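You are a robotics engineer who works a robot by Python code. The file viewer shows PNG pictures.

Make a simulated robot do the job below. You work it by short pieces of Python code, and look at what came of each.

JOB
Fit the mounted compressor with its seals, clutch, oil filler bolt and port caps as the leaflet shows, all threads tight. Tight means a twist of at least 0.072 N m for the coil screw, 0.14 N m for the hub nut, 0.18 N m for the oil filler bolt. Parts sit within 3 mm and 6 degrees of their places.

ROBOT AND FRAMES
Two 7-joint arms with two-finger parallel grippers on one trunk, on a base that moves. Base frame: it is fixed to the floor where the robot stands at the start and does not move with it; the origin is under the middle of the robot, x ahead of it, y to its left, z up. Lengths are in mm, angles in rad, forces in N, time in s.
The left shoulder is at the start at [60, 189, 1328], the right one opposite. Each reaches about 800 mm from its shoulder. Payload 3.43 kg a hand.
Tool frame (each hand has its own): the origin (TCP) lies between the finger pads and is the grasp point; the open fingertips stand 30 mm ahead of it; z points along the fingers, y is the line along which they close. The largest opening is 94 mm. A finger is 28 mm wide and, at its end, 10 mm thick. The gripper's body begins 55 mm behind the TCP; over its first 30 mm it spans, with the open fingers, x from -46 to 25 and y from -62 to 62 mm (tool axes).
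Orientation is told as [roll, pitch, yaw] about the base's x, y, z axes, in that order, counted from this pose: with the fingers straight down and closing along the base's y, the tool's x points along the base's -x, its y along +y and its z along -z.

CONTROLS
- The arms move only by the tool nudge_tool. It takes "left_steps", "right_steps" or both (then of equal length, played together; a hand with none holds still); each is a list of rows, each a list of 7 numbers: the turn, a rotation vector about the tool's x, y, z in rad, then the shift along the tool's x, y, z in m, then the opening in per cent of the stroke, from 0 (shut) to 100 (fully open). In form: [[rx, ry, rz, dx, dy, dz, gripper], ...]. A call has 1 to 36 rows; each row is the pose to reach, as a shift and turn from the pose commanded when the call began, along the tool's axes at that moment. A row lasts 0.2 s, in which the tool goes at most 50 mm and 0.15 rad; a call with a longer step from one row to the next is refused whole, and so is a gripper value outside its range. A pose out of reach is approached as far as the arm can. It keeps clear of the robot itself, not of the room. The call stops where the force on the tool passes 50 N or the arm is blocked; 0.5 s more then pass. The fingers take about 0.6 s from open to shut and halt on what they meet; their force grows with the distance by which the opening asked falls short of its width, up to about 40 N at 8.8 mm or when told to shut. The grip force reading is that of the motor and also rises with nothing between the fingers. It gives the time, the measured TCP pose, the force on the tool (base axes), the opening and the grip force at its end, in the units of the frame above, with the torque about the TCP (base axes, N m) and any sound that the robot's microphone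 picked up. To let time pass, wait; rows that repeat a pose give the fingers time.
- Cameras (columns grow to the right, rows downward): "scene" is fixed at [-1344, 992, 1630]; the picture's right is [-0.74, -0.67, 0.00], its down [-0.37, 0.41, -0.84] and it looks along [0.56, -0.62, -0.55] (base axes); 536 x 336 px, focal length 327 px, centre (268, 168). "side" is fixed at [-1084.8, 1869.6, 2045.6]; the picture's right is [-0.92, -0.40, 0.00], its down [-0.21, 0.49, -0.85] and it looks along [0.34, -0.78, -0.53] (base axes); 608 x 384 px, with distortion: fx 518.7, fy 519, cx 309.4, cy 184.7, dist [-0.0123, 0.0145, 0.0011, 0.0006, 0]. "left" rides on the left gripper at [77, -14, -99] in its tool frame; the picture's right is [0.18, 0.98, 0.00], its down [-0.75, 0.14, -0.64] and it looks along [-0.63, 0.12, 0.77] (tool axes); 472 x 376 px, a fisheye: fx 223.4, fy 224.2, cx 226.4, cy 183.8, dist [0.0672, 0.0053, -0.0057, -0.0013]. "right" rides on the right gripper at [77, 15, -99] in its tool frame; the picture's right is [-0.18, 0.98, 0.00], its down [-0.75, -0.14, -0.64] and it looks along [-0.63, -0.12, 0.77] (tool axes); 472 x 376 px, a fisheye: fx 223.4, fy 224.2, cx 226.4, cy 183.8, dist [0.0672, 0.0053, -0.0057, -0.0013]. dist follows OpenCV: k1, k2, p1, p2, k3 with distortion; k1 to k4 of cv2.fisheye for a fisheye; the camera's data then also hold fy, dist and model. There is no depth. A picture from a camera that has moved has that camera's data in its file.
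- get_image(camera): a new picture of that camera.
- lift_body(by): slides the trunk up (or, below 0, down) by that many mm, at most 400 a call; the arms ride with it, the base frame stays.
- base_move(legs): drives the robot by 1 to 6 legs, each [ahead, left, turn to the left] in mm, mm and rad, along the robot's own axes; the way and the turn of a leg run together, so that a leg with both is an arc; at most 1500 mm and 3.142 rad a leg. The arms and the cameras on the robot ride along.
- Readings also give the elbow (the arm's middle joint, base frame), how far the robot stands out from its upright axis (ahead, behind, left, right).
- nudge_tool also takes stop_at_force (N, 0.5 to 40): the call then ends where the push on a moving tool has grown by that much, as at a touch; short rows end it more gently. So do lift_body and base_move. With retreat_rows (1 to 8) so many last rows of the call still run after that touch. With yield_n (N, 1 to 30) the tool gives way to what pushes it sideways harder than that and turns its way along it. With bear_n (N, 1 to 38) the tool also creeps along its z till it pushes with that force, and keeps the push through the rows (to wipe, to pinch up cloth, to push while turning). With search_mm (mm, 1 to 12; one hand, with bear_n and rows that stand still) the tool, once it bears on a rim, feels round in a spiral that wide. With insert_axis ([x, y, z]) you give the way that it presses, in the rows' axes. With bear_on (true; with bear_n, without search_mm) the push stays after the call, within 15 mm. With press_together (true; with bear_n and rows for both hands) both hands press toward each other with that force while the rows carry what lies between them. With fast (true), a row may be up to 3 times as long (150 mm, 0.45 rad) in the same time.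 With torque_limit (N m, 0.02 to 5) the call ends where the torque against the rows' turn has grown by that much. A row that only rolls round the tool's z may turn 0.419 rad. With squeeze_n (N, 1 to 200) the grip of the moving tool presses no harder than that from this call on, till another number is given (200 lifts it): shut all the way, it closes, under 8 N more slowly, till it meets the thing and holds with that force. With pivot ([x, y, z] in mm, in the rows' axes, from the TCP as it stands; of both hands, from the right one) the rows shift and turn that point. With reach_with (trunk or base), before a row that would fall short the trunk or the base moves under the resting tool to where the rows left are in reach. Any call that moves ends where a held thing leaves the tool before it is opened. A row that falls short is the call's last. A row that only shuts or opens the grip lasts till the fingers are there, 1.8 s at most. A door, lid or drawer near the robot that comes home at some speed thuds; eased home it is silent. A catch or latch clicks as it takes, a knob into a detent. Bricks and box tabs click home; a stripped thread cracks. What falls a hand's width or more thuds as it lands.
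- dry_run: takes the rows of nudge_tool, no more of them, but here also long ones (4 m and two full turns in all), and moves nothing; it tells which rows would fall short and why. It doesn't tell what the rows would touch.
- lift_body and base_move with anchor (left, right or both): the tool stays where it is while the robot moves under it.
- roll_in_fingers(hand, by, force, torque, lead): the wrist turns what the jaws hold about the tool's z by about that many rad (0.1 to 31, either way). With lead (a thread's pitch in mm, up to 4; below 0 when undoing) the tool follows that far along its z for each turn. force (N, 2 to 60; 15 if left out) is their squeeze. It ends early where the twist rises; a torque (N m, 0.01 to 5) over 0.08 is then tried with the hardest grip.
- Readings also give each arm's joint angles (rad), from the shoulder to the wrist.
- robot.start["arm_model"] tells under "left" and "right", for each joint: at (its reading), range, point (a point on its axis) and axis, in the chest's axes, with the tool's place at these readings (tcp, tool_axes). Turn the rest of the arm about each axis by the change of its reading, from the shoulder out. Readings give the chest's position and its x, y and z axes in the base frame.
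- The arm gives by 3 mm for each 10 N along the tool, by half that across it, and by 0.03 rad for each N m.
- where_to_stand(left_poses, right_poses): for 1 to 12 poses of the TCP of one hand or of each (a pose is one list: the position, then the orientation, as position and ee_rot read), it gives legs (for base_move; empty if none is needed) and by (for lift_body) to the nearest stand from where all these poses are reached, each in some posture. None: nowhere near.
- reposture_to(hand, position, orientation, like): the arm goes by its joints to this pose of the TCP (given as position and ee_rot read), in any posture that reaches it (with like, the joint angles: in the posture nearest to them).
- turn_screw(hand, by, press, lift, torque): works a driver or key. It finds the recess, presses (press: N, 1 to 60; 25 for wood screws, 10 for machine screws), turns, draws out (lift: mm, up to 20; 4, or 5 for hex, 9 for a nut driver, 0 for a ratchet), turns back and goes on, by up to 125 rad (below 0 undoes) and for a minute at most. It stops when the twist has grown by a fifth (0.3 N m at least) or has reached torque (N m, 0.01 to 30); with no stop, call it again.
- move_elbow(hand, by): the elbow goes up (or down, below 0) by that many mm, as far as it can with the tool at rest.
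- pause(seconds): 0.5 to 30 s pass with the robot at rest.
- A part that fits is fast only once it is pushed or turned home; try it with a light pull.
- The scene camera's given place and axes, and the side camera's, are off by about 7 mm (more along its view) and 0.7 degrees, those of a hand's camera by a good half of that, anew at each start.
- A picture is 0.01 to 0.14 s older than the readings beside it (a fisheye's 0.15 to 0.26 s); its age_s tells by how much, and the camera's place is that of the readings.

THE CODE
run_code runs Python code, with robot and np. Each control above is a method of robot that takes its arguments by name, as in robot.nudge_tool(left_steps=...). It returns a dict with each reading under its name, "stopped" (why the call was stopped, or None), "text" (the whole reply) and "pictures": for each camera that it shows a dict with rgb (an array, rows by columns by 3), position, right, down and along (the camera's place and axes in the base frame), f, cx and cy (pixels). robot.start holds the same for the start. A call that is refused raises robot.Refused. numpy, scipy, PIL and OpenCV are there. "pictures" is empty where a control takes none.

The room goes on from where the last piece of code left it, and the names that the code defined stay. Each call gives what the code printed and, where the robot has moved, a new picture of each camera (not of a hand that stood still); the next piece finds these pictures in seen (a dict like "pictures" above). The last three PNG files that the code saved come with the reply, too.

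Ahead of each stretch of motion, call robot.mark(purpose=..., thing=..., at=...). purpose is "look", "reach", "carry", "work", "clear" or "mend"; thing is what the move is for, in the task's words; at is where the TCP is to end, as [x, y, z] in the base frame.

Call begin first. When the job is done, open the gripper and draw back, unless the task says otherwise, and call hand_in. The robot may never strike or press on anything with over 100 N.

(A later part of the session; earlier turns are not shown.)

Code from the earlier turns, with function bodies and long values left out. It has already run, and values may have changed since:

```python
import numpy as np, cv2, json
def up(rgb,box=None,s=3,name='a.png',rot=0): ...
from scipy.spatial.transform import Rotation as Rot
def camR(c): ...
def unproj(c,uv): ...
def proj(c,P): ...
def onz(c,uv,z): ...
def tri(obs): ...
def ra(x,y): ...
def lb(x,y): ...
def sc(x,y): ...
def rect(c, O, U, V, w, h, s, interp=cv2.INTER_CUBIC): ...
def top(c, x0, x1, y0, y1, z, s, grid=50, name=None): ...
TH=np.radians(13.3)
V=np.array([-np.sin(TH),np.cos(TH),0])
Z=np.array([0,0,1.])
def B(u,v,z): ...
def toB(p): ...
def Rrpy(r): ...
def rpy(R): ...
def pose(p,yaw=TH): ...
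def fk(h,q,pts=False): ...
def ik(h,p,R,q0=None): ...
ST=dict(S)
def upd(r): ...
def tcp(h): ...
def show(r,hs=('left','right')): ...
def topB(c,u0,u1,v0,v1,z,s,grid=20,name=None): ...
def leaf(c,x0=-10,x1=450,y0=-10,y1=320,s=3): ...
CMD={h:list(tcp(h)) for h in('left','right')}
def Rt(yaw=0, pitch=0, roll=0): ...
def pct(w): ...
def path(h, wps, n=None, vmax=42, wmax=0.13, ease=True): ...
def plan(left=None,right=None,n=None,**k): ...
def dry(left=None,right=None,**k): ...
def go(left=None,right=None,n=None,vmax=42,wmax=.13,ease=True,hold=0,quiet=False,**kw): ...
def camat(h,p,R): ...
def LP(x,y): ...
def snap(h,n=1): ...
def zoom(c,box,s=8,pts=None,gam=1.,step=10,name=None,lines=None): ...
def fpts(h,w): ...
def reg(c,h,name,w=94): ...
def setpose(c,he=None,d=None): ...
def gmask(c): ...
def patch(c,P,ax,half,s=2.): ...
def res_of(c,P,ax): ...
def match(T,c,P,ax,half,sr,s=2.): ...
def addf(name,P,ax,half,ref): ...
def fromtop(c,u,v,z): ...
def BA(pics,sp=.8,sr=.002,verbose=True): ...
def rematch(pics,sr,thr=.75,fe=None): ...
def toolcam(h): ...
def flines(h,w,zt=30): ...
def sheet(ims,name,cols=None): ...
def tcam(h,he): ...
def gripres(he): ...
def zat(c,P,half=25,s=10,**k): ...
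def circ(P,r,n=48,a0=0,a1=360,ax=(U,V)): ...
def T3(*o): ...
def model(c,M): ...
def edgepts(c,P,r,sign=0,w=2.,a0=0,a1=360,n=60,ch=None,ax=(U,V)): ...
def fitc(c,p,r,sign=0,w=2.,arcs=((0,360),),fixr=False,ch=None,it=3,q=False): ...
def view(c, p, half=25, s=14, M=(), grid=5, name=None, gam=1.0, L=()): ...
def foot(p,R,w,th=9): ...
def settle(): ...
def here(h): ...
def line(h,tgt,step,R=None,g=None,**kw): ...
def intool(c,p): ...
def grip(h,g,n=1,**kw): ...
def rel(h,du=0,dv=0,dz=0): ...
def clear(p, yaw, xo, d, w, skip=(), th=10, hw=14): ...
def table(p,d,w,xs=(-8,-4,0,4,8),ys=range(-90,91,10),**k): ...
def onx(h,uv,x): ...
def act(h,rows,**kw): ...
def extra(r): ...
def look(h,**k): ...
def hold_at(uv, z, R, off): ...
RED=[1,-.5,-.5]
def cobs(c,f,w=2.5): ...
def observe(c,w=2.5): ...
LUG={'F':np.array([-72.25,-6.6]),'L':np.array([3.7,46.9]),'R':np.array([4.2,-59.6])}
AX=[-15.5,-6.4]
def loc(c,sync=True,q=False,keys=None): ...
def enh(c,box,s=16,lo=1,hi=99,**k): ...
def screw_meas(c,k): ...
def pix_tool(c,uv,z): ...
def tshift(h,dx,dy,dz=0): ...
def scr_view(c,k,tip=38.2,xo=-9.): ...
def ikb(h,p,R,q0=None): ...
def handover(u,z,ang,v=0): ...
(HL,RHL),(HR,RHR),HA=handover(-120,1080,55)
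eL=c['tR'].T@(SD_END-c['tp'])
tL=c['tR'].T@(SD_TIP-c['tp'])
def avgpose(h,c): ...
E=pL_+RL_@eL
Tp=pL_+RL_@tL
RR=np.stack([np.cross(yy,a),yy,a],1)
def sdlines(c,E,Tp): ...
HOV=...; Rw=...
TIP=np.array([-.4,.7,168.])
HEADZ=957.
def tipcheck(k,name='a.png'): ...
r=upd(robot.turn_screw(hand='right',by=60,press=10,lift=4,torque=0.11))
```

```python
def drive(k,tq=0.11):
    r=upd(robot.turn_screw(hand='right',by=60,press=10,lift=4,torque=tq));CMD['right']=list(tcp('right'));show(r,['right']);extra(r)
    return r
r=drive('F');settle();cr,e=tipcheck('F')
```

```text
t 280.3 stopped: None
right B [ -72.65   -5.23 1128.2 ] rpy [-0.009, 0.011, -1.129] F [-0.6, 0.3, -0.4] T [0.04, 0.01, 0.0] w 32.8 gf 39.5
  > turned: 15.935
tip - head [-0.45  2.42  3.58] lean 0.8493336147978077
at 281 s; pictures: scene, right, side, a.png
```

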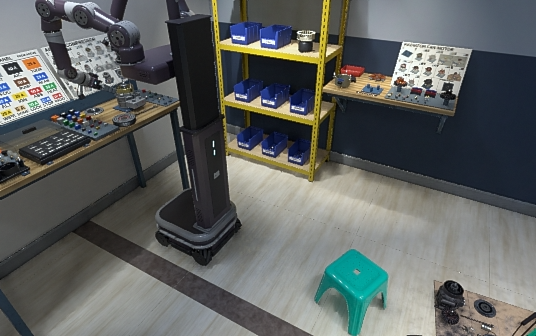

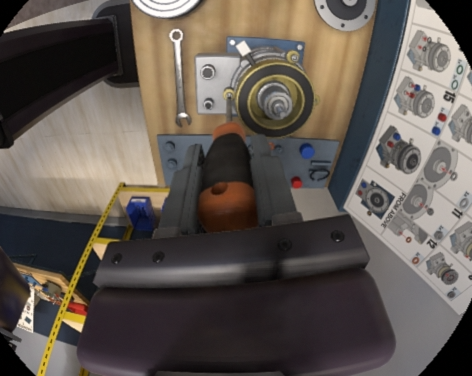

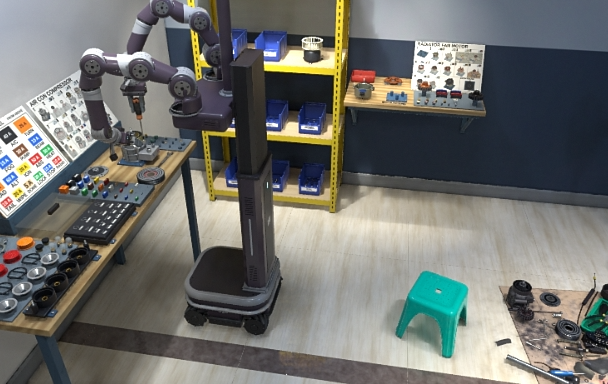

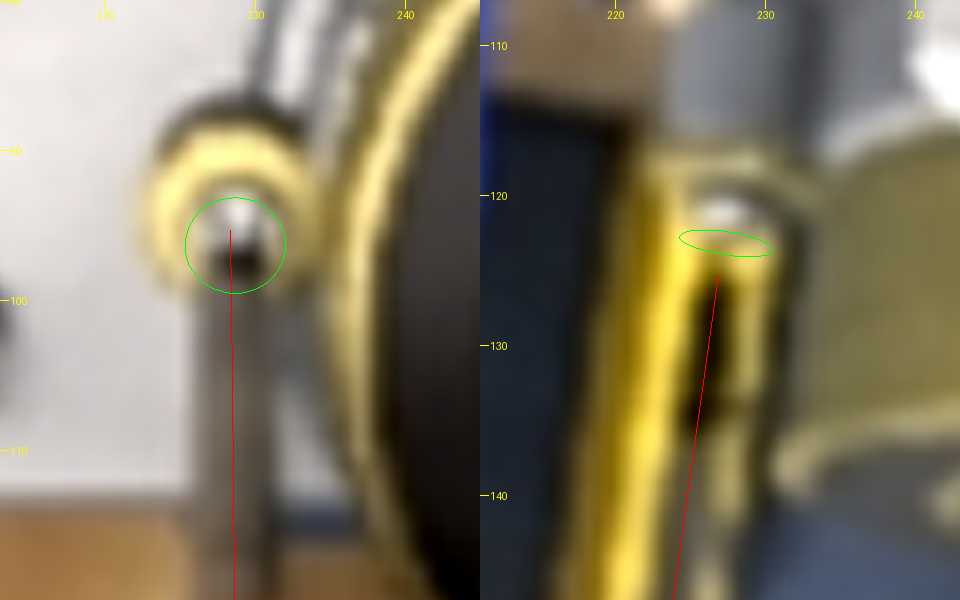

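```python
print(r['text']);print([k for k in r.keys()])
```

```text
time: 280.3
left_position: [411.2, 354.7, 1033.6]
left_ee_rot: [0.006, -0.908, -1.348]
left_ft_force: [0.2, -0.1, 0.5]
left_torque: [0.01, 0.02, 0.0]
left_grip_width: 92.4
left_grip_force: 0.1
left_joint angles: [0.38, 1.084, 0.117, 1.965, -1.92, -0.899, -0.038]
left_elbow: [350.2, 494.9, 1432.2]
right_position: [465.5, 193.2, 1128.2]
right_ee_rot: [-0.009, 0.011, -1.129]
right_ft_force: [-0.6, 0.3, -0.4]
right_torque: [0.04, 0.01, 0.0]
right_grip_width: 32.8
right_grip_force: 39.5
right_joint angles: [-0.469, 0.36, 0.548, 1.717, 0.026, 0.524, 1.801]
right_elbow: [339.7, 87.3, 1553.8]
trunk travel left (down, up): [-905.0, 85.0]
robot x, y, heading: [86.1, 127.3, 0.222]
stands out: [442.0, 263.0, 368.0, 276.0]
chest position: [86.9, 129.3, 1331.8]
chest axes: [[0.9752, 0.2212, -0.0018], [-0.2213, 0.9752, -0.0009], [0.0016, 0.0013, 1.0]]
turned: 15.935
['stopped', 'text', 'time', 'left_position', 'left_ee_rot', 'left_ft_force', 'left_torque', 'left_grip_width', 'left_grip_force', 'left_joint angles', 'left_elbow', 'right_position', 'right_ee_rot', 'right_ft_force', 'right_torque', 'right_grip_width', 'right_grip_force', 'right_joint angles', 'right_elbow', 'trunk travel left (down, up)', 'robot x, y, heading', 'stands out', 'chest position', 'chest axes', 'turned', 'pictures']
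at 281 s; pictures: none, as the robot has not moved
```

```python
r=drive('F');settle();cr,e=tipcheck('F')
```

```text
t 297.2 stopped: the twist has grown
right B [ -72.41   -5.49 1121.1 ] rpy [-0.004, 0.01, 1.187] F [0.3, 0.2, -0.8] T [-0.05, 0.0, -0.04] w 32.8 gf 40.4
  > turned: 4.102
  > stopped: the twist has grown
tip - head [-1.1  -1.29 -3.15] lean 0.7369005523025899
at 298 s; pictures: scene, right, side, a.png
```

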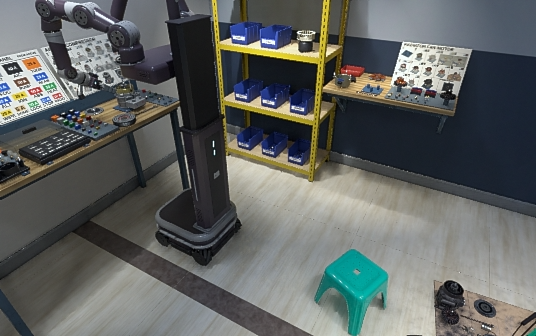

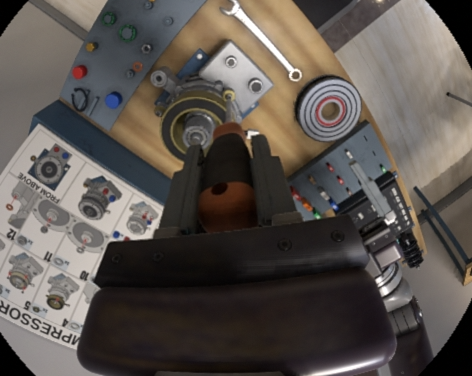

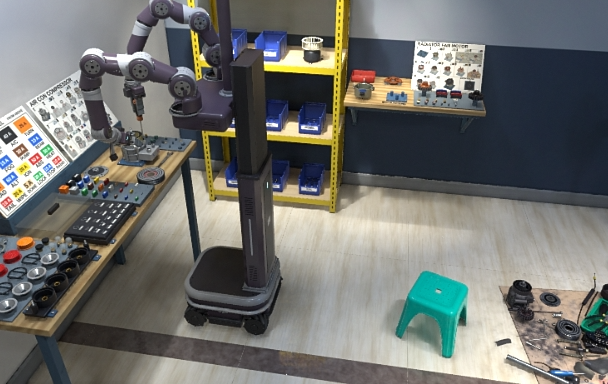

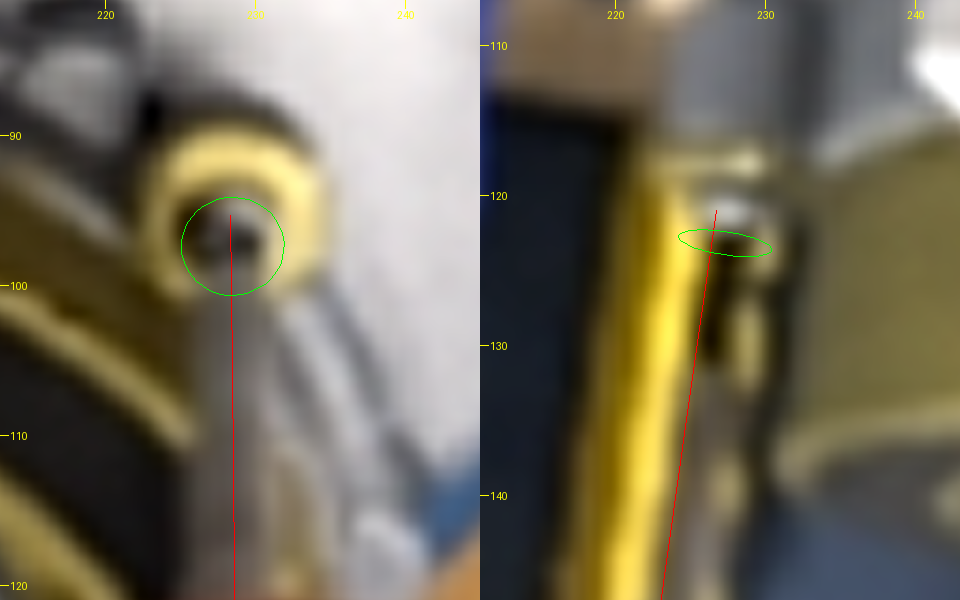

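```python
TIP=np.array([-1.9,.6,168.5])
def tip_to(k,yaw,dz): 
    R=Rt(yaw);return B(*LUG[k],HEADZ+dz)-R@TIP,R
def hop(k,yaw):
    p,R=tip_to(k,yaw,0);R0_=CMD['right'][1];y0=np.degrees(rpy(R0_)[2]-TH)
    robot.mark(purpose='reach',thing='coil screw',at=(p+Z*6).tolist())
    p0=CMD['right'][0];mid=(p0+p)/2;d=(mid-B(*AX,0))*[1,1,0];mid=B(*AX,0)+d/np.linalg.norm(d)*max(50,np.linalg.norm(d))+Z*(p[2]+38)
    r=go(right=[(p0+Z*14,R0_),(np.r_[p0[:2],p[2]+32],Rt(y0+(yaw-y0)*.15)),(mid,Rt((y0+yaw)/2)),(p+Z*33,R),(p+Z*20,R)],vmax=18)
    settle();cr,e=tipcheck(k);return cr,e,R
def aim(k,e,R,g=.75):
    r=go(right=[(rel('right',-g*e[0],-g*e[1],-2),R),(rel('right',-g*e[0],-g*e[1],6.5-e[2]),R)],n=4,ease=False,stop_at_force=3,quiet=True);print(r['stopped'])
    settle();return tipcheck(k)
CMD['right'][0]=cr['tp'].copy()
cr,e,Rw=hop('R',60)
if np.hypot(*e[:2])<5: cr,e=aim('R',e,Rw)
```

```text
right meas-target [ 0.68 -0.02 -0.7 ]
t 300.5 stopped: None
right B [   4.45  -61.16 1144.8 ] rpy [0.003, -0.008, 1.278] F [-0.2, 0.1, -1.3] T [-0.04, -0.03, 0.02] w 32.8 gf 39.3
tip - head [ 1.35 -1.08 18.79] lean 0.28864722175279467
None
tip - head [-0.91 -0.46  6.9 ] lean 0.28570396658192426
at 303 s; pictures: scene, right, side, a.png
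```

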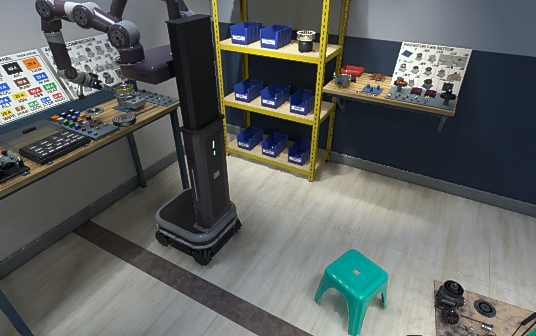

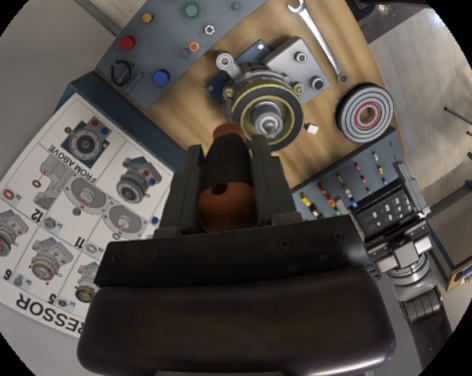

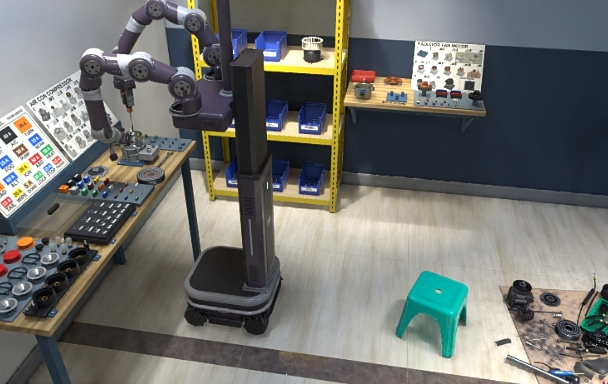

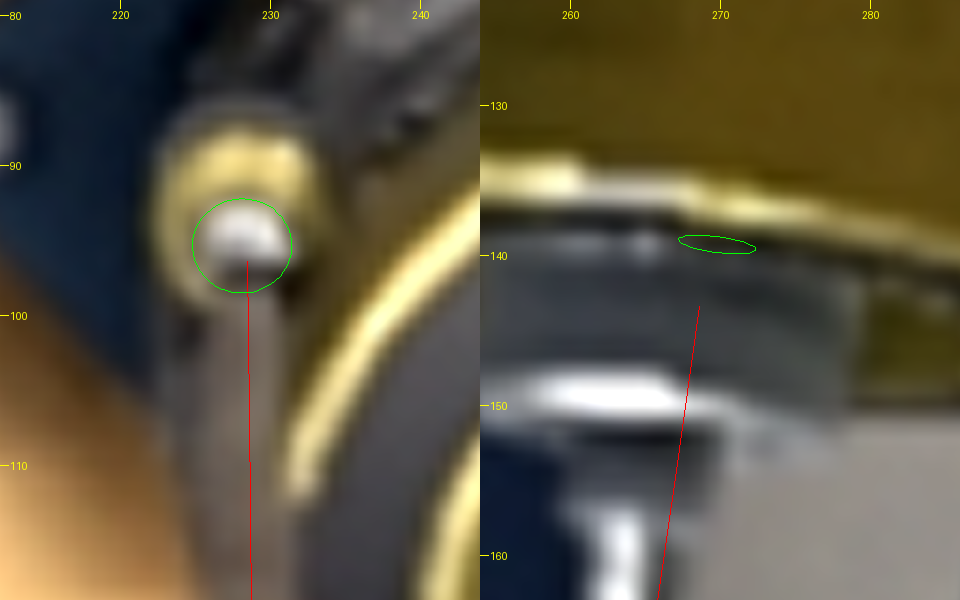

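```python
robot.mark(purpose='work',thing='coil screw',at=B(*LUG['R'],953+168).tolist())
tot=0
for i in range(4):
    r=drive('R');tot+=r['turned'];cr,e=tipcheck('R')
    if r['stopped'] or np.hypot(*e[:2])>2.3 or r['turned']<3: break
print('total',tot)
```

```text
t 359.6 stopped: None
right B [   3.    -57.74 1128.7 ] rpy [-0.004, 0.004, -1.642] F [-1.3, -0.6, -0.9] T [0.02, 0.01, -0.02] w 32.8 gf 39.2
  > turned: 10.629
tip - head [-0.32  0.08  4.12] lean 0.39971671705935397
t 410.1 stopped: None
right B [   2.32  -57.58 1128.1 ] rpy [-0.005, 0.007, -1.301] F [0.2, 0.2, -1.0] T [0.0, -0.01, 0.0] w 32.8 gf 39.8
  > turned: 15.935
tip - head [-0.98 -0.2   2.35] lean 0.41673277389007124
t 425.8 stopped: the twist has grown
right B [   4.17  -58.43 1121.4 ] rpy [0.0, 0.011, 0.655] F [-0.5, 0.6, -0.1] T [0.02, 0.04, -0.03] w 32.6 gf 39.6
  > turned: 4.119
  > stopped: the twist has grown
tip - head [-0.13  0.02 -3.96] lean 0.587807012974204
total 30.683
at 426 s; pictures: scene, right, side, a.png
```

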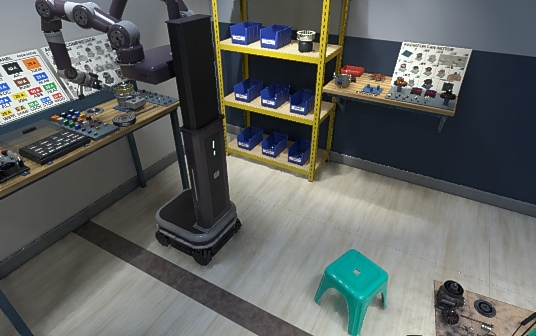

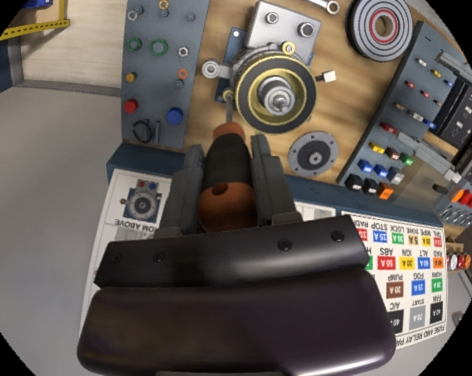

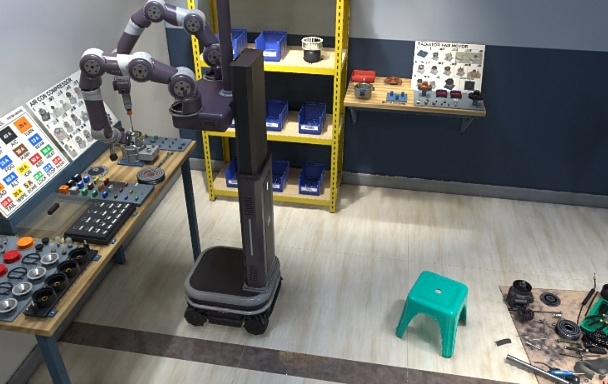

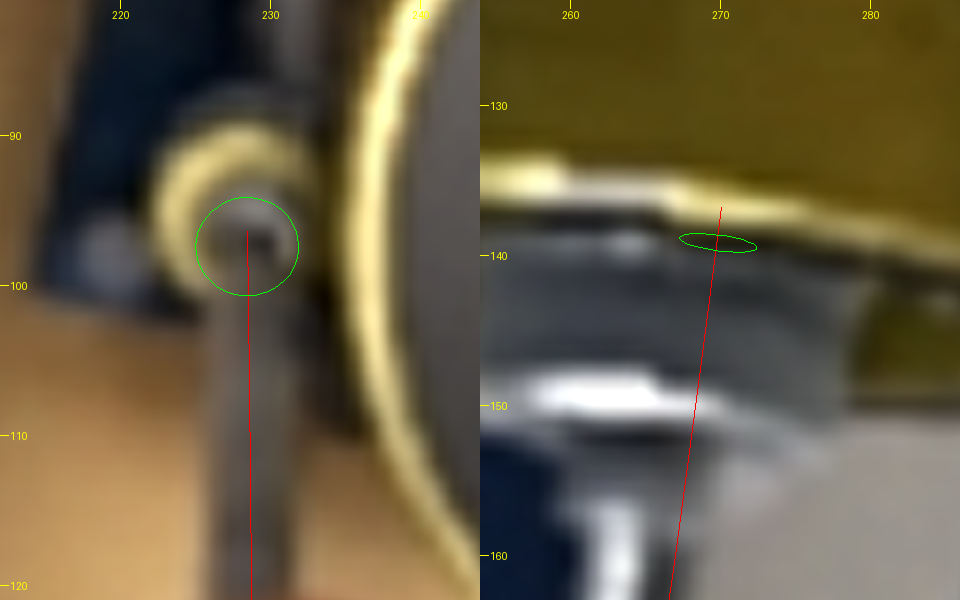

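```python
rows=[[0,0,0.009*(i+1),0,0,0,0] for i in range(32)]
y0=ST['right_ee_rot'][2];print(ST['right_torque'])
r=act('right',rows,bear_n=10,torque_limit=0.09,pivot=TIP.tolist())
print(r['stopped'],y0-ST['right_ee_rot'][2])
```

```text
[0.02, 0.04, -0.03]
t 431.1 stopped: stopped in row 17 (right hand): the torque grew by the amount asked; the commanded pose is now the measured one
right B [   4.57  -58.93 1121.4 ] rpy [0.004, 0.012, 0.525] F [-1.6, 1.1, -1.1] T [0.02, 0.12, 0.05] w 32.6 gf 39.6
stopped in row 17 (right hand): the torque grew by the amount asked; the commanded pose is now the measured one 0.13
at 431 s; pictures: scene, right, side
```

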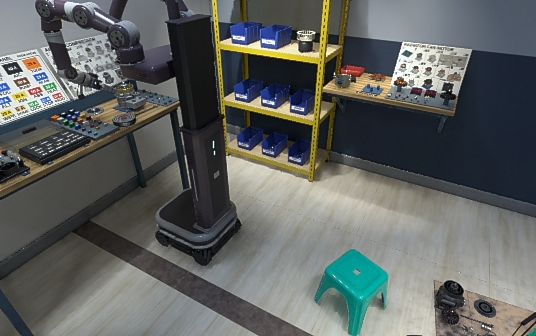

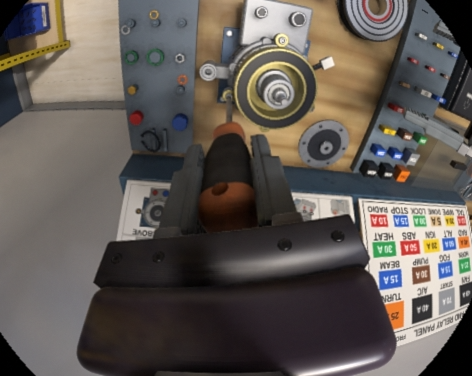

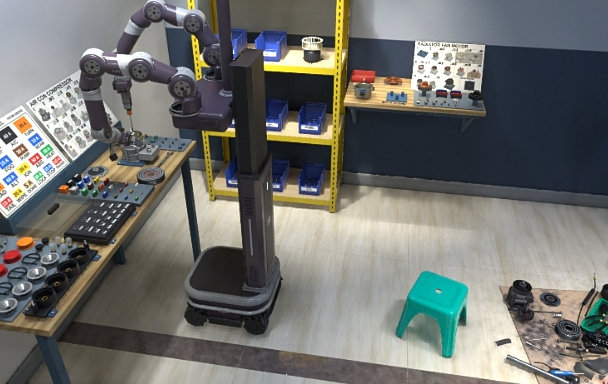

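```python
cr,e,Rw=hop('L',-45)
if np.hypot(*e[:2])<5: cr,e=aim('L',e,Rw)
```

```text
right meas-target [-1.56  0.7  -3.  ]
t 434.2 stopped: None
right B [   0.37   48.52 1142.5 ] rpy [0.0, -0.011, -0.552] F [0.5, -0.1, -1.6] T [0.0, 0.01, 0.04] w 32.6 gf 39.3
tip - head [ 0.52 -1.29 17.14] lean 0.5144951851907797
None
tip - head [0.69 0.71 6.66] lean 0.1041271503202642
at 436 s; pictures: scene, right, side, a.png
```

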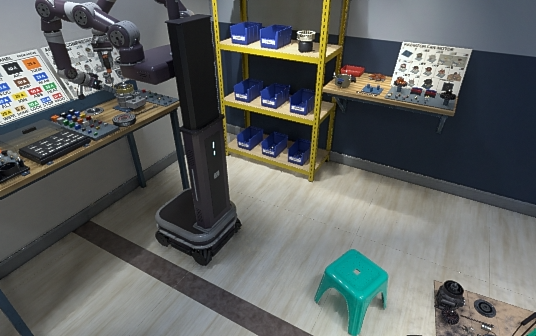

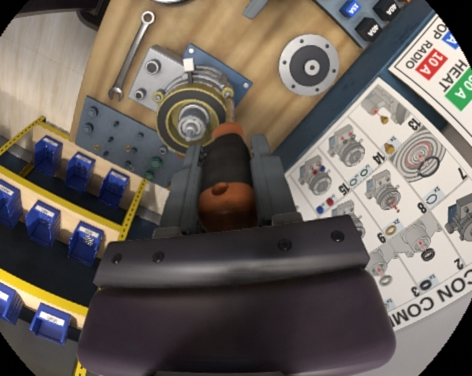

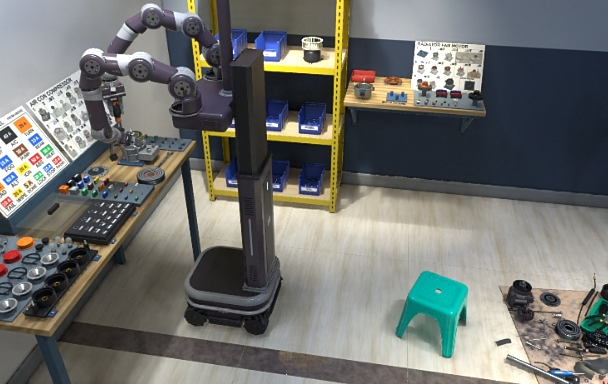

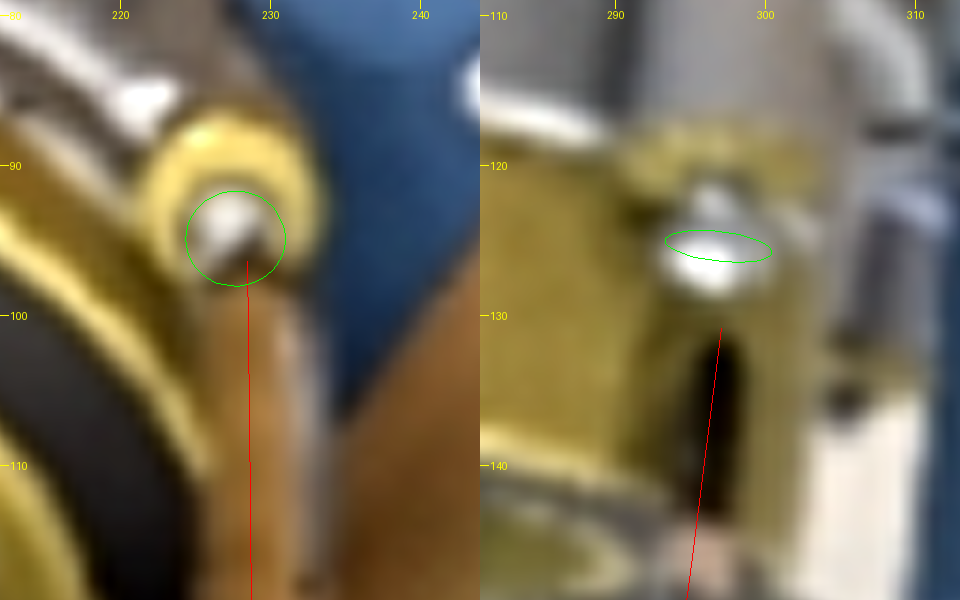

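```python
robot.mark(purpose='work',thing='coil screw',at=B(*LUG['L'],953+168).tolist())
tot=0
for i in range(4):
    r=drive('L');tot+=r['turned'];cr,e=tipcheck('L')
    if r['stopped'] or np.hypot(*e[:2])>2.3 or r['turned']<3: break
print('total',tot)
```

```text
t 489.9 stopped: None
right B [   1.27   48.41 1129.3 ] rpy [0.004, 0.003, -1.538] F [-0.6, 0.5, 0.0] T [0.01, 0.0, -0.02] w 32.6 gf 38.5
  > turned: 10.908
tip - head [-1.01 -0.22  3.68] lean 0.3133329897504575
t 538.3 stopped: None
right B [   1.69   47.59 1127.3 ] rpy [-0.001, 0.001, -1.189] F [0.2, 0.1, -0.6] T [-0.02, -0.01, 0.0] w 32.2 gf 38.9
  > turned: 15.935
tip - head [-0.78 -0.16  2.05] lean 0.08117563132513166
t 556.8 stopped: the twist has grown
right B [   3.88   49.43 1121.2 ] rpy [-0.009, 0.0, -0.673] F [-0.1, 0.2, 0.2] T [0.04, 0.06, 0.02] w 32.2 gf 38.9
  > turned: 5.707
  > stopped: the twist has grown
tip - head [ 0.29 -0.41 -4.07] lean 0.38146744486808104
total 32.55
at 557 s; pictures: scene, right, side, a.png
```

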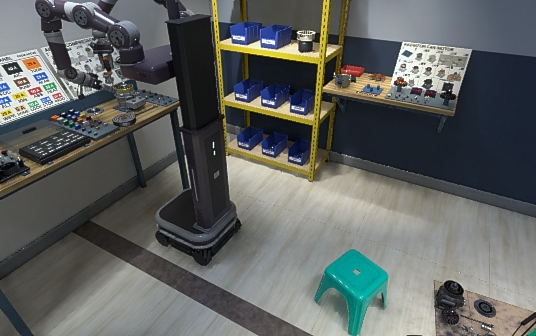

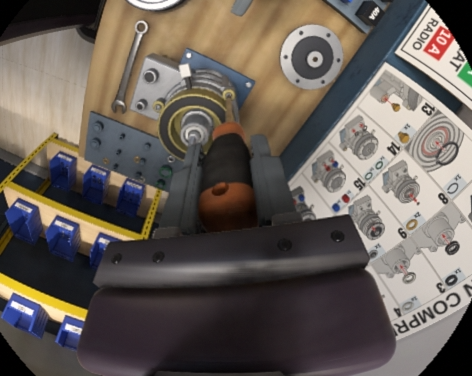

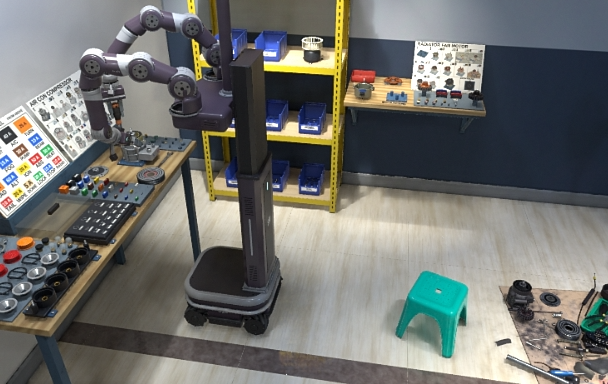

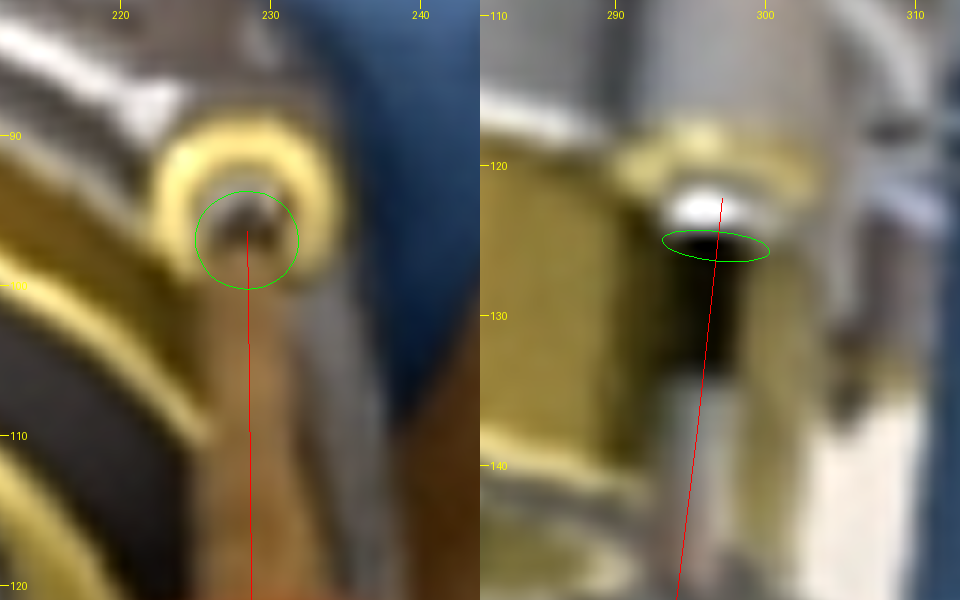

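```python
CMD['right'][0]=avgpose('right',cr)[0]
p0=CMD['right'][0];pR,RRh=HOV['right'];pL,RLh=HOV['left']
robot.mark(purpose='carry',thing='screwdriver',at=pR.tolist())
r=go(right=[(p0+Z*20,None),(p0+Z*48+V*3,Rt(-58)),(B(-55,15,1160),Rt(-78,-17)),(pR+Z*6,RR),(pR,RR)],vmax=26,wmax=.11)
settle();cr=look('right');pr_,Rr_=avgpose('right',cr)
E=pr_+Rr_@[-.5,0,-35.2];Tp=pr_+Rr_@TIP;a=(Tp-E)/np.linalg.norm(Tp-E)
# left pose that holds the screwdriver as before
aL=(tL-eL)/np.linalg.norm(tL-eL);yy=Rr_[:,1]-a*(a@Rr_[:,1]);yy/=np.linalg.norm(yy)
RLn=np.stack([a,yy,np.cross(a,yy)],1)@np.stack([aL,[0,1,0],np.cross(aL,[0,1,0])],1).T;pLn=E-RLn@eL
print(toB(pLn),toB(pL),np.degrees(Rot.from_matrix(RLn@RLh.T).as_rotvec()))
cl=look('left');CMD['left'][0]=avgpose('left',cl)[0]
robot.mark(purpose='reach',thing='screwdriver',at=pLn.tolist())
r=go(left=[(B(-112,125,1120),RLn,70),(pLn-RLn[:,2]*75,RLn,pct(50)),(pLn-RLn[:,2]*48,RLn)],vmax=28)
settle();cl=look('left');print(cl['tR'].T@(E-cl['tp'])-eL,cl['tR'].T@(Tp-cl['tp'])-tL)
zoom(cl,(160,0,300,200),4,name='a.png',lines=sdlines(cl,E,Tp),gam=.7)
```

```text
right meas-target [ 0.13  1.   -0.4 ]
t 559.5 stopped: None
right B [-121.    -28.94 1124.3 ] rpy [0.003, 0.612, -1.332] F [0.3, -0.1, 0.0] T [-0.02, 0.01, -0.01] w 32.2 gf 38.6
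R113 tcp [-121.49  -29.66 1123.91] tilt [  0.15  34.94 -89.59] vs cmd [-0.36  0.28 -0.79]
[-121.05   17.24 1091.06] [-121.5    17.21 1091.  ] [-0.4  -0.41  0.16]
L114 tcp [ -87.23  164.66 1032.88] tilt [  0.43 -51.9  -90.46] vs cmd [ 0.09 -1.23  0.36]
left meas-target [-2.33  1.5  -1.45]
t 562.9 stopped: None
left B [-123.66   56.77 1118.9 ] rpy [0.011, -0.914, -1.344] F [-0.5, 0.0, -0.1] T [-0.02, 0.02, 0.0] w 50.4 gf 0.0
L115 tcp [-122.62   57.83 1119.14] tilt [  0.65 -52.23 -90.37] vs cmd [-1.29  2.56 -1.21]
[-2.7   1.49 49.05] [-2.29  0.98 49.63]
at 563 s; pictures: scene, right, left, side, a.png
```

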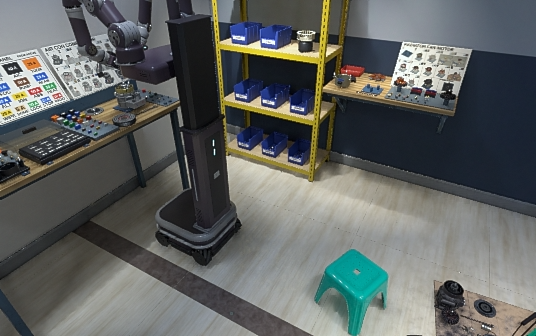

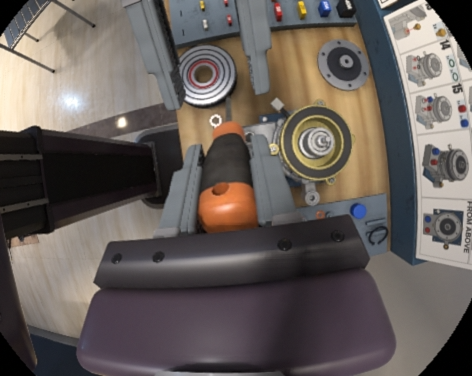

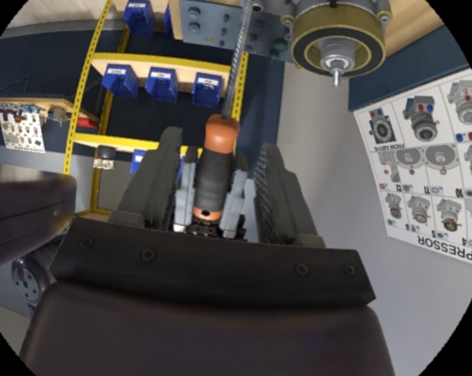

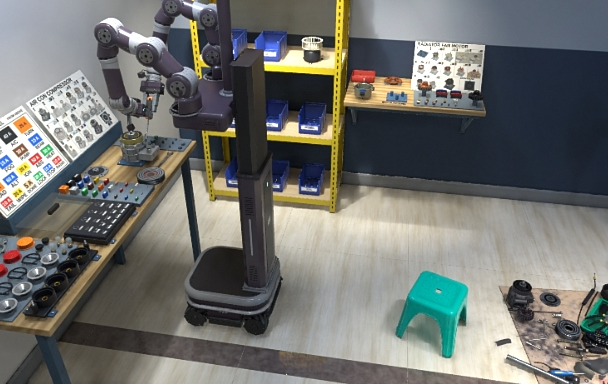

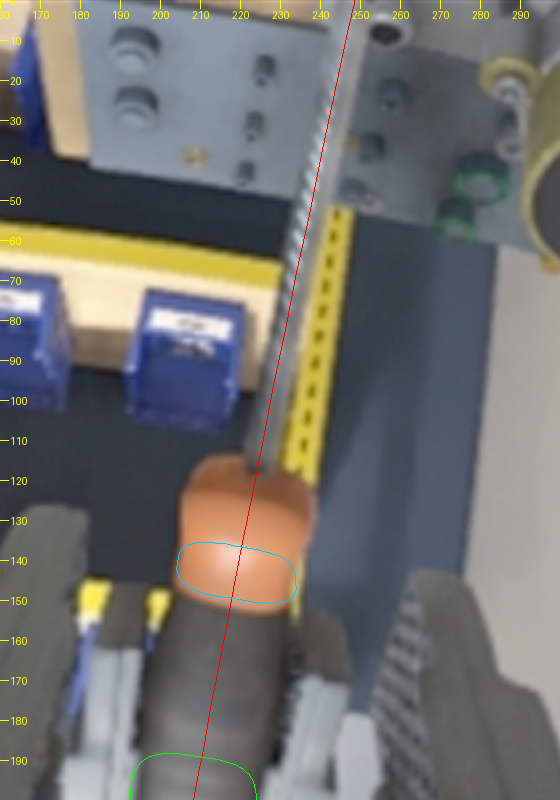

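```python
R_=CMD['left'][1];p_=CMD['left'][0]
r=go(left=[(p_+R_@[-2.3,1.4,15],RLn),(p_+R_@[-2.3,1.4,49],RLn)],n=5)
r=grip('left',0,squeeze_n=200);print(ST['right_ft_force'])
if ST['left_grip_width']>20:
    robot.mark(purpose='clear',thing='screwdriver',at=B(-50,-165,1150).tolist())
    r=act('right',[[0,0,0,0,0,0,pct(48)],[0,0,0,0,0,-.03,pct(52)],[0,0,0,0,0,-.07,pct(55)],[0,0,0,0,0,-.09,pct(60)]])
    cl=look('left');CMD['left'][0]=avgpose('left',cl)[0]
    I1=zoom(cl,(170,0,290,235),4,lines=[proj(cl,np.linspace(cl['tp']+cl['tR']@eL,cl['tp']+cl['tR']@tL,20))])
    SDP=B(-202,-20,881)
    WR=[(B(-75,-150,1190),Rt(-70,-22),80),(B(-45,-185,1160),Rt(0,0),100),(B(-45,-185,1110),Rt(80,10),100)]
    WL=[(B(-135,15,1080),Rt(-90,45)),(B(-185,0,1010),Rt(-90,20)),(SDP+Z*65,Rt(-90,2)),(SDP+Z*25,Rt(-90))]
    dry(left=WL,right=WR,vmax=36)
    robot.mark(purpose='carry',thing='screwdriver',at=SDP.tolist())
    r=go(left=WL,right=WR,vmax=36)
    settle();cl=look('left')
    sheet([I1,zoom(cl,(170,0,290,235),4,lines=[proj(cl,np.linspace(cl['tp']+cl['tR']@eL,cl['tp']+cl['tR']@tL,20))])],'a.png')
```

```text
left meas-target [ 0.46 -3.04 -0.12]
t 564.6 stopped: None
left B [-120.47   14.61 1090.9 ] rpy [0.009, -0.914, -1.344] F [0.8, -0.4, 0.3] T [0.0, 0.01, -0.03] w 50.4 gf 0.0
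t 565.2 stopped: None
left B [-120.49   14.1  1091.6 ] rpy [0.006, -0.912, -1.343] F [-1.8, -2.1, -0.5] T [0.0, 0.01, -0.06] w 26.1 gf 40.2
[2.3, 1.6, -1.3]
t 567.3 stopped: None
right B [-120.62  -81.23 1202.  ] rpy [0.007, 0.614, -1.332] F [0.1, -0.1, 1.0] T [0.02, -0.02, 0.0] w 60.5 gf 0.0
L116 tcp [-120.42   15.7  1091.37] tilt [  0.19 -52.28 -89.99] vs cmd [ 0.51 -1.94  0.34]
24 rows; every row is in reach
left meas-target [1.36 2.8  0.3 ]
right meas-target [-1.99  0.56 -3.6 ]
t 573.2 stopped: None
left B [-200.64  -17.2   906.3 ] rpy [0.004, -0.002, -1.34] F [0.4, -0.1, -0.1] T [-0.03, -0.03, 0.04] w 26.1 gf 40.2
right B [ -46.99 -184.44 1106.4 ] rpy [-0.004, -0.177, 1.633] F [-0.1, 0.4, 0.1] T [-0.05, 0.0, 0.01] w 92.5 gf 0.0
L117 tcp [-202.94  -17.02  905.62] tilt [  0.12  -0.07 -90.12] vs cmd [-0.94  2.98 -0.38]
at 574 s; pictures: scene, right, left, side, a.png
```

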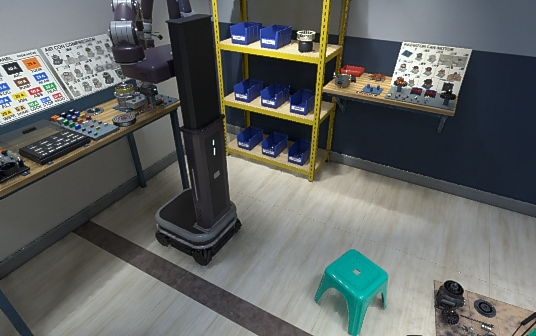

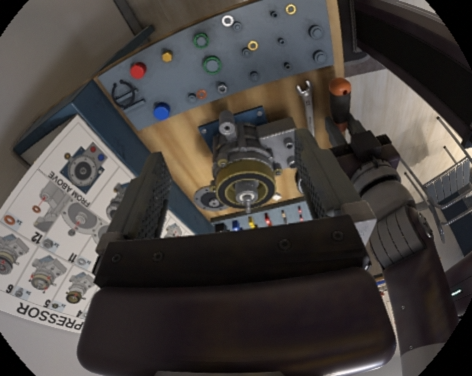

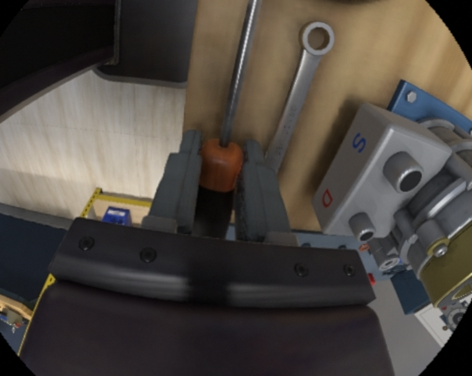

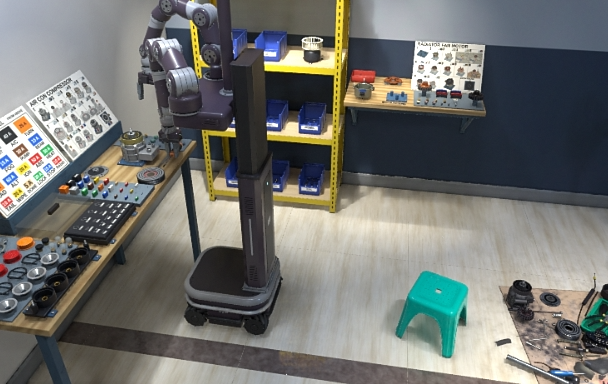

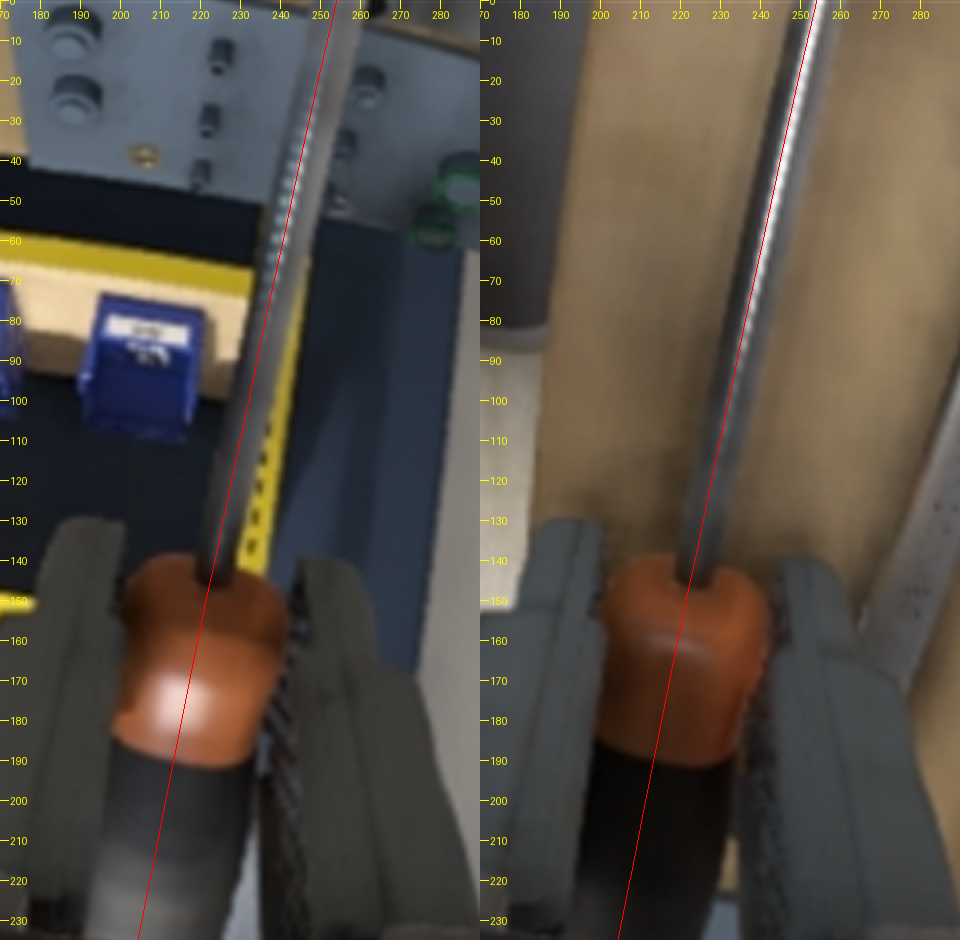

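```python
r=go(left=[(B(-202,-20,895),Rt(-90)),(B(-202,-20,877),Rt(-90))],n=7,ease=False,stop_at_force=3)
robot.mark(purpose='clear',thing='screwdriver',at=B(-202,-20,935).tolist())
r=act('left',[[0,0,0,0,0,0,pct(40)],[0,0,0,0,0,-.015,pct(42)],[0,0,0,0,0,-.05,pct(46)]])
PU=np.array([-165.06,151.0]);PT=15
RPL=Rt(-90,PT);RPR=Rt(90,PT);CP=np.array([-13.5,0,30])
def pgrip(uv,zc,gap=0): return B(uv[0],uv[1]+38.1+gap,zc)-RPL@CP,B(uv[0],uv[1]-38.1-gap,zc)-RPR@CP
for uv,z in((PU,859),(PU,1030),(AX,1030),(AX,968)):
    a_,b_=pgrip(uv,z);print(toB(a_),toB(b_),ikb('left',a_,RPL),ikb('right',b_,RPR))
a_,b_=pgrip(PU,859,7)
WL=[(B(-190,60,960),Rt(-90,5),80),(B(-170,190,965),RPL,100),(a_+Z*45,RPL),(a_+Z*32,RPL)]
WR=[(B(-100,-130,1085),Rt(86,12)),(B(-160,20,1010),RPR),(b_+Z*65-V*8,RPR),(b_+Z*32,RPR)]
dry(left=WL,right=WR,vmax=32)
dry(left=WL+[(pgrip(PU,859)[0],RPL),(pgrip(PU,1030)[0],RPL),(pgrip(AX,1030)[0],RPL),(pgrip(AX,968)[0],RPL)],right=WR+[(pgrip(PU,859)[1],RPR),(pgrip(PU,1030)[1],RPR),(pgrip(AX,1030)[1],RPR),(pgrip(AX,968)[1],RPR)],vmax=42)
```

```text
t 575.9 stopped: stopped in row 7 (left hand): the force on the tool changed by as much as was asked; the commanded pose now lies on the row's line, as far along as the tool got
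left B [-200.13  -22.87  881.2 ] rpy [0.004, -0.002, -1.34] F [1.1, 1.0, -0.8] T [0.04, -0.01, -0.05] w 26.1 gf 40.2
t 577.0 stopped: None
left B [-200.21  -22.34  928.9 ] rpy [0.002, -0.001, -1.34] F [0.5, -0.2, 0.9] T [-0.01, -0.04, -0.02] w 46.0 gf 0.1
[-165.06  209.9   884.48] [-165.06   92.1   884.48] (array([ 0.26,  1.14,  0.55,  1.8 , -0.76, -0.38, -1.11]), np.float64(0.0), 0.77) (array([-0.74,  0.81,  1.21,  0.98,  1.73,  0.19, -2.55]), np.float64(0.0), 0.45)
[-165.06  209.9  1055.48] [-165.06   92.1  1055.48] (array([ 0.26,  0.64,  0.32,  2.33, -1.27, -0.27, -0.56]), np.float64(0.0), 0.23) (array([-0.74,  0.22,  1.08,  1.51,  0.91,  0.24, -1.72]), np.float64(0.0), 0.54)
[ -15.5    52.5  1055.48] [ -15.5   -65.3  1055.48] (array([-0.24,  0.72,  0.4 ,  1.65,  0.71,  0.4 , -1.98]), np.float64(0.0), 0.56) (array([-0.15,  0.47,  0.88,  1.32,  0.56,  0.5 , -1.92]), np.float64(0.0), 0.46)
[-15.5   52.5  993.48] [-15.5  -65.3  993.48] (array([-0.24,  0.86,  0.49,  1.5 ,  0.86,  0.34, -2.14]), np.float64(0.0), 0.62) (array([-0.15,  0.64,  0.93,  1.18,  0.65,  0.44, -2.03]), np.float64(0.0), 0.52)
12 rows; every row is in reach
28 rows; every row is in reach
at 577 s; pictures: scene, left, side
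```

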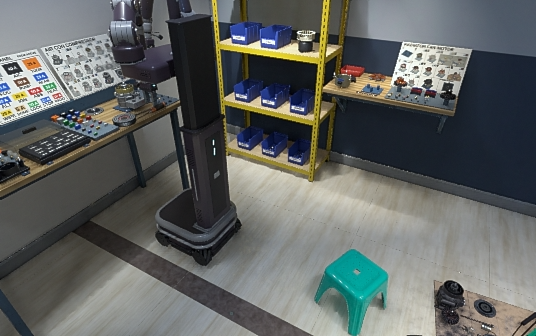

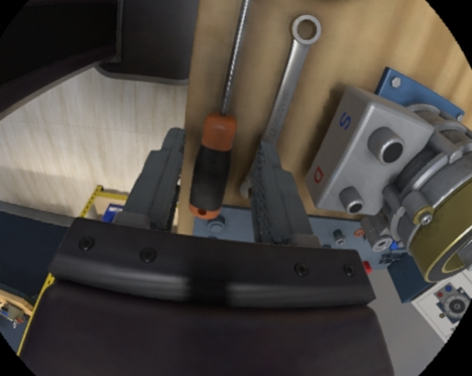

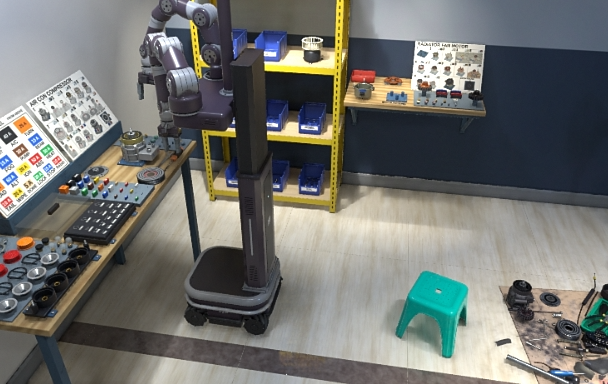

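```python
robot.mark(purpose='reach',thing='pulley',at=pgrip(PU,859)[0].tolist())
r=go(left=WL,right=WR,vmax=32)
settle();cl=look('left');cr=look('right')
def ringfit(c,uv,z,arcs,rs=((26.95,-1,RED),(21.8,1,RED)),w=2.5):
    out=[]
    for r_,sg,ch in rs:
        try: out.append(fitc(c,(*uv,z),r_,sg,w,arcs=arcs,ch=ch))
        except Exception as e: print('fail',r_)
    return out
ringfit(cl,PU,871,((0,360),));ringfit(cr,PU,871,((0,360),))
def tips(c,zc):
    return [np.array([c['tp']+c['tR']@[x,s*y,30]-Z*((c['tp']+c['tR']@CP)[2]-zc) for x,y in((13.5,47),(-13.5,47),(-13.5,56.5),(13.5,56.5),(13.5,47))]) for s in(-1,1)]
sheet([view(x,(*PU,871),90,4,M=[((*PU,871),60.5),((*PU,871),17.25)],grid=20,L=tips(x,871)) for x in(cl,cr)],'a.png')
```

```text
left meas-target [-0.55 -0.71  0.72]
right meas-target [-0.23 -1.43 -3.08]
t 580.5 stopped: None
left B [-165.61  216.2   917.2 ] rpy [-0.002, -0.261, -1.338] F [0.3, 0.2, 0.0] T [-0.02, 0.03, -0.02] w 93.9 gf 0.1
right B [-165.29   83.67  913.4 ] rpy [-0.006, -0.259, 1.806] F [-0.4, -0.4, -0.1] T [-0.03, 0.01, 0.0] w 92.5 gf 0.0
L118 tcp [-166.87  215.28  917.13] tilt [ -0.03 -15.02 -90.07] vs cmd [-1.81 -1.62  0.65]
R119 tcp [-163.46   84.35  913.46] tilt [ -0.22 -14.83  90.23] vs cmd [ 1.6  -0.74 -3.03]
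circle [-166.43  147.61  871.  ] r 27.56 n 72 mad 0.13
circle [-166.46  148.45  871.  ] r 22.94 n 72 mad 0.13
circle [-163.46  155.49  871.  ] r 27.56 n 72 mad 0.08
circle [-163.58  154.68  871.  ] r 22.93 n 72 mad 0.16
at 581 s; pictures: scene, right, left, side, a.png
```

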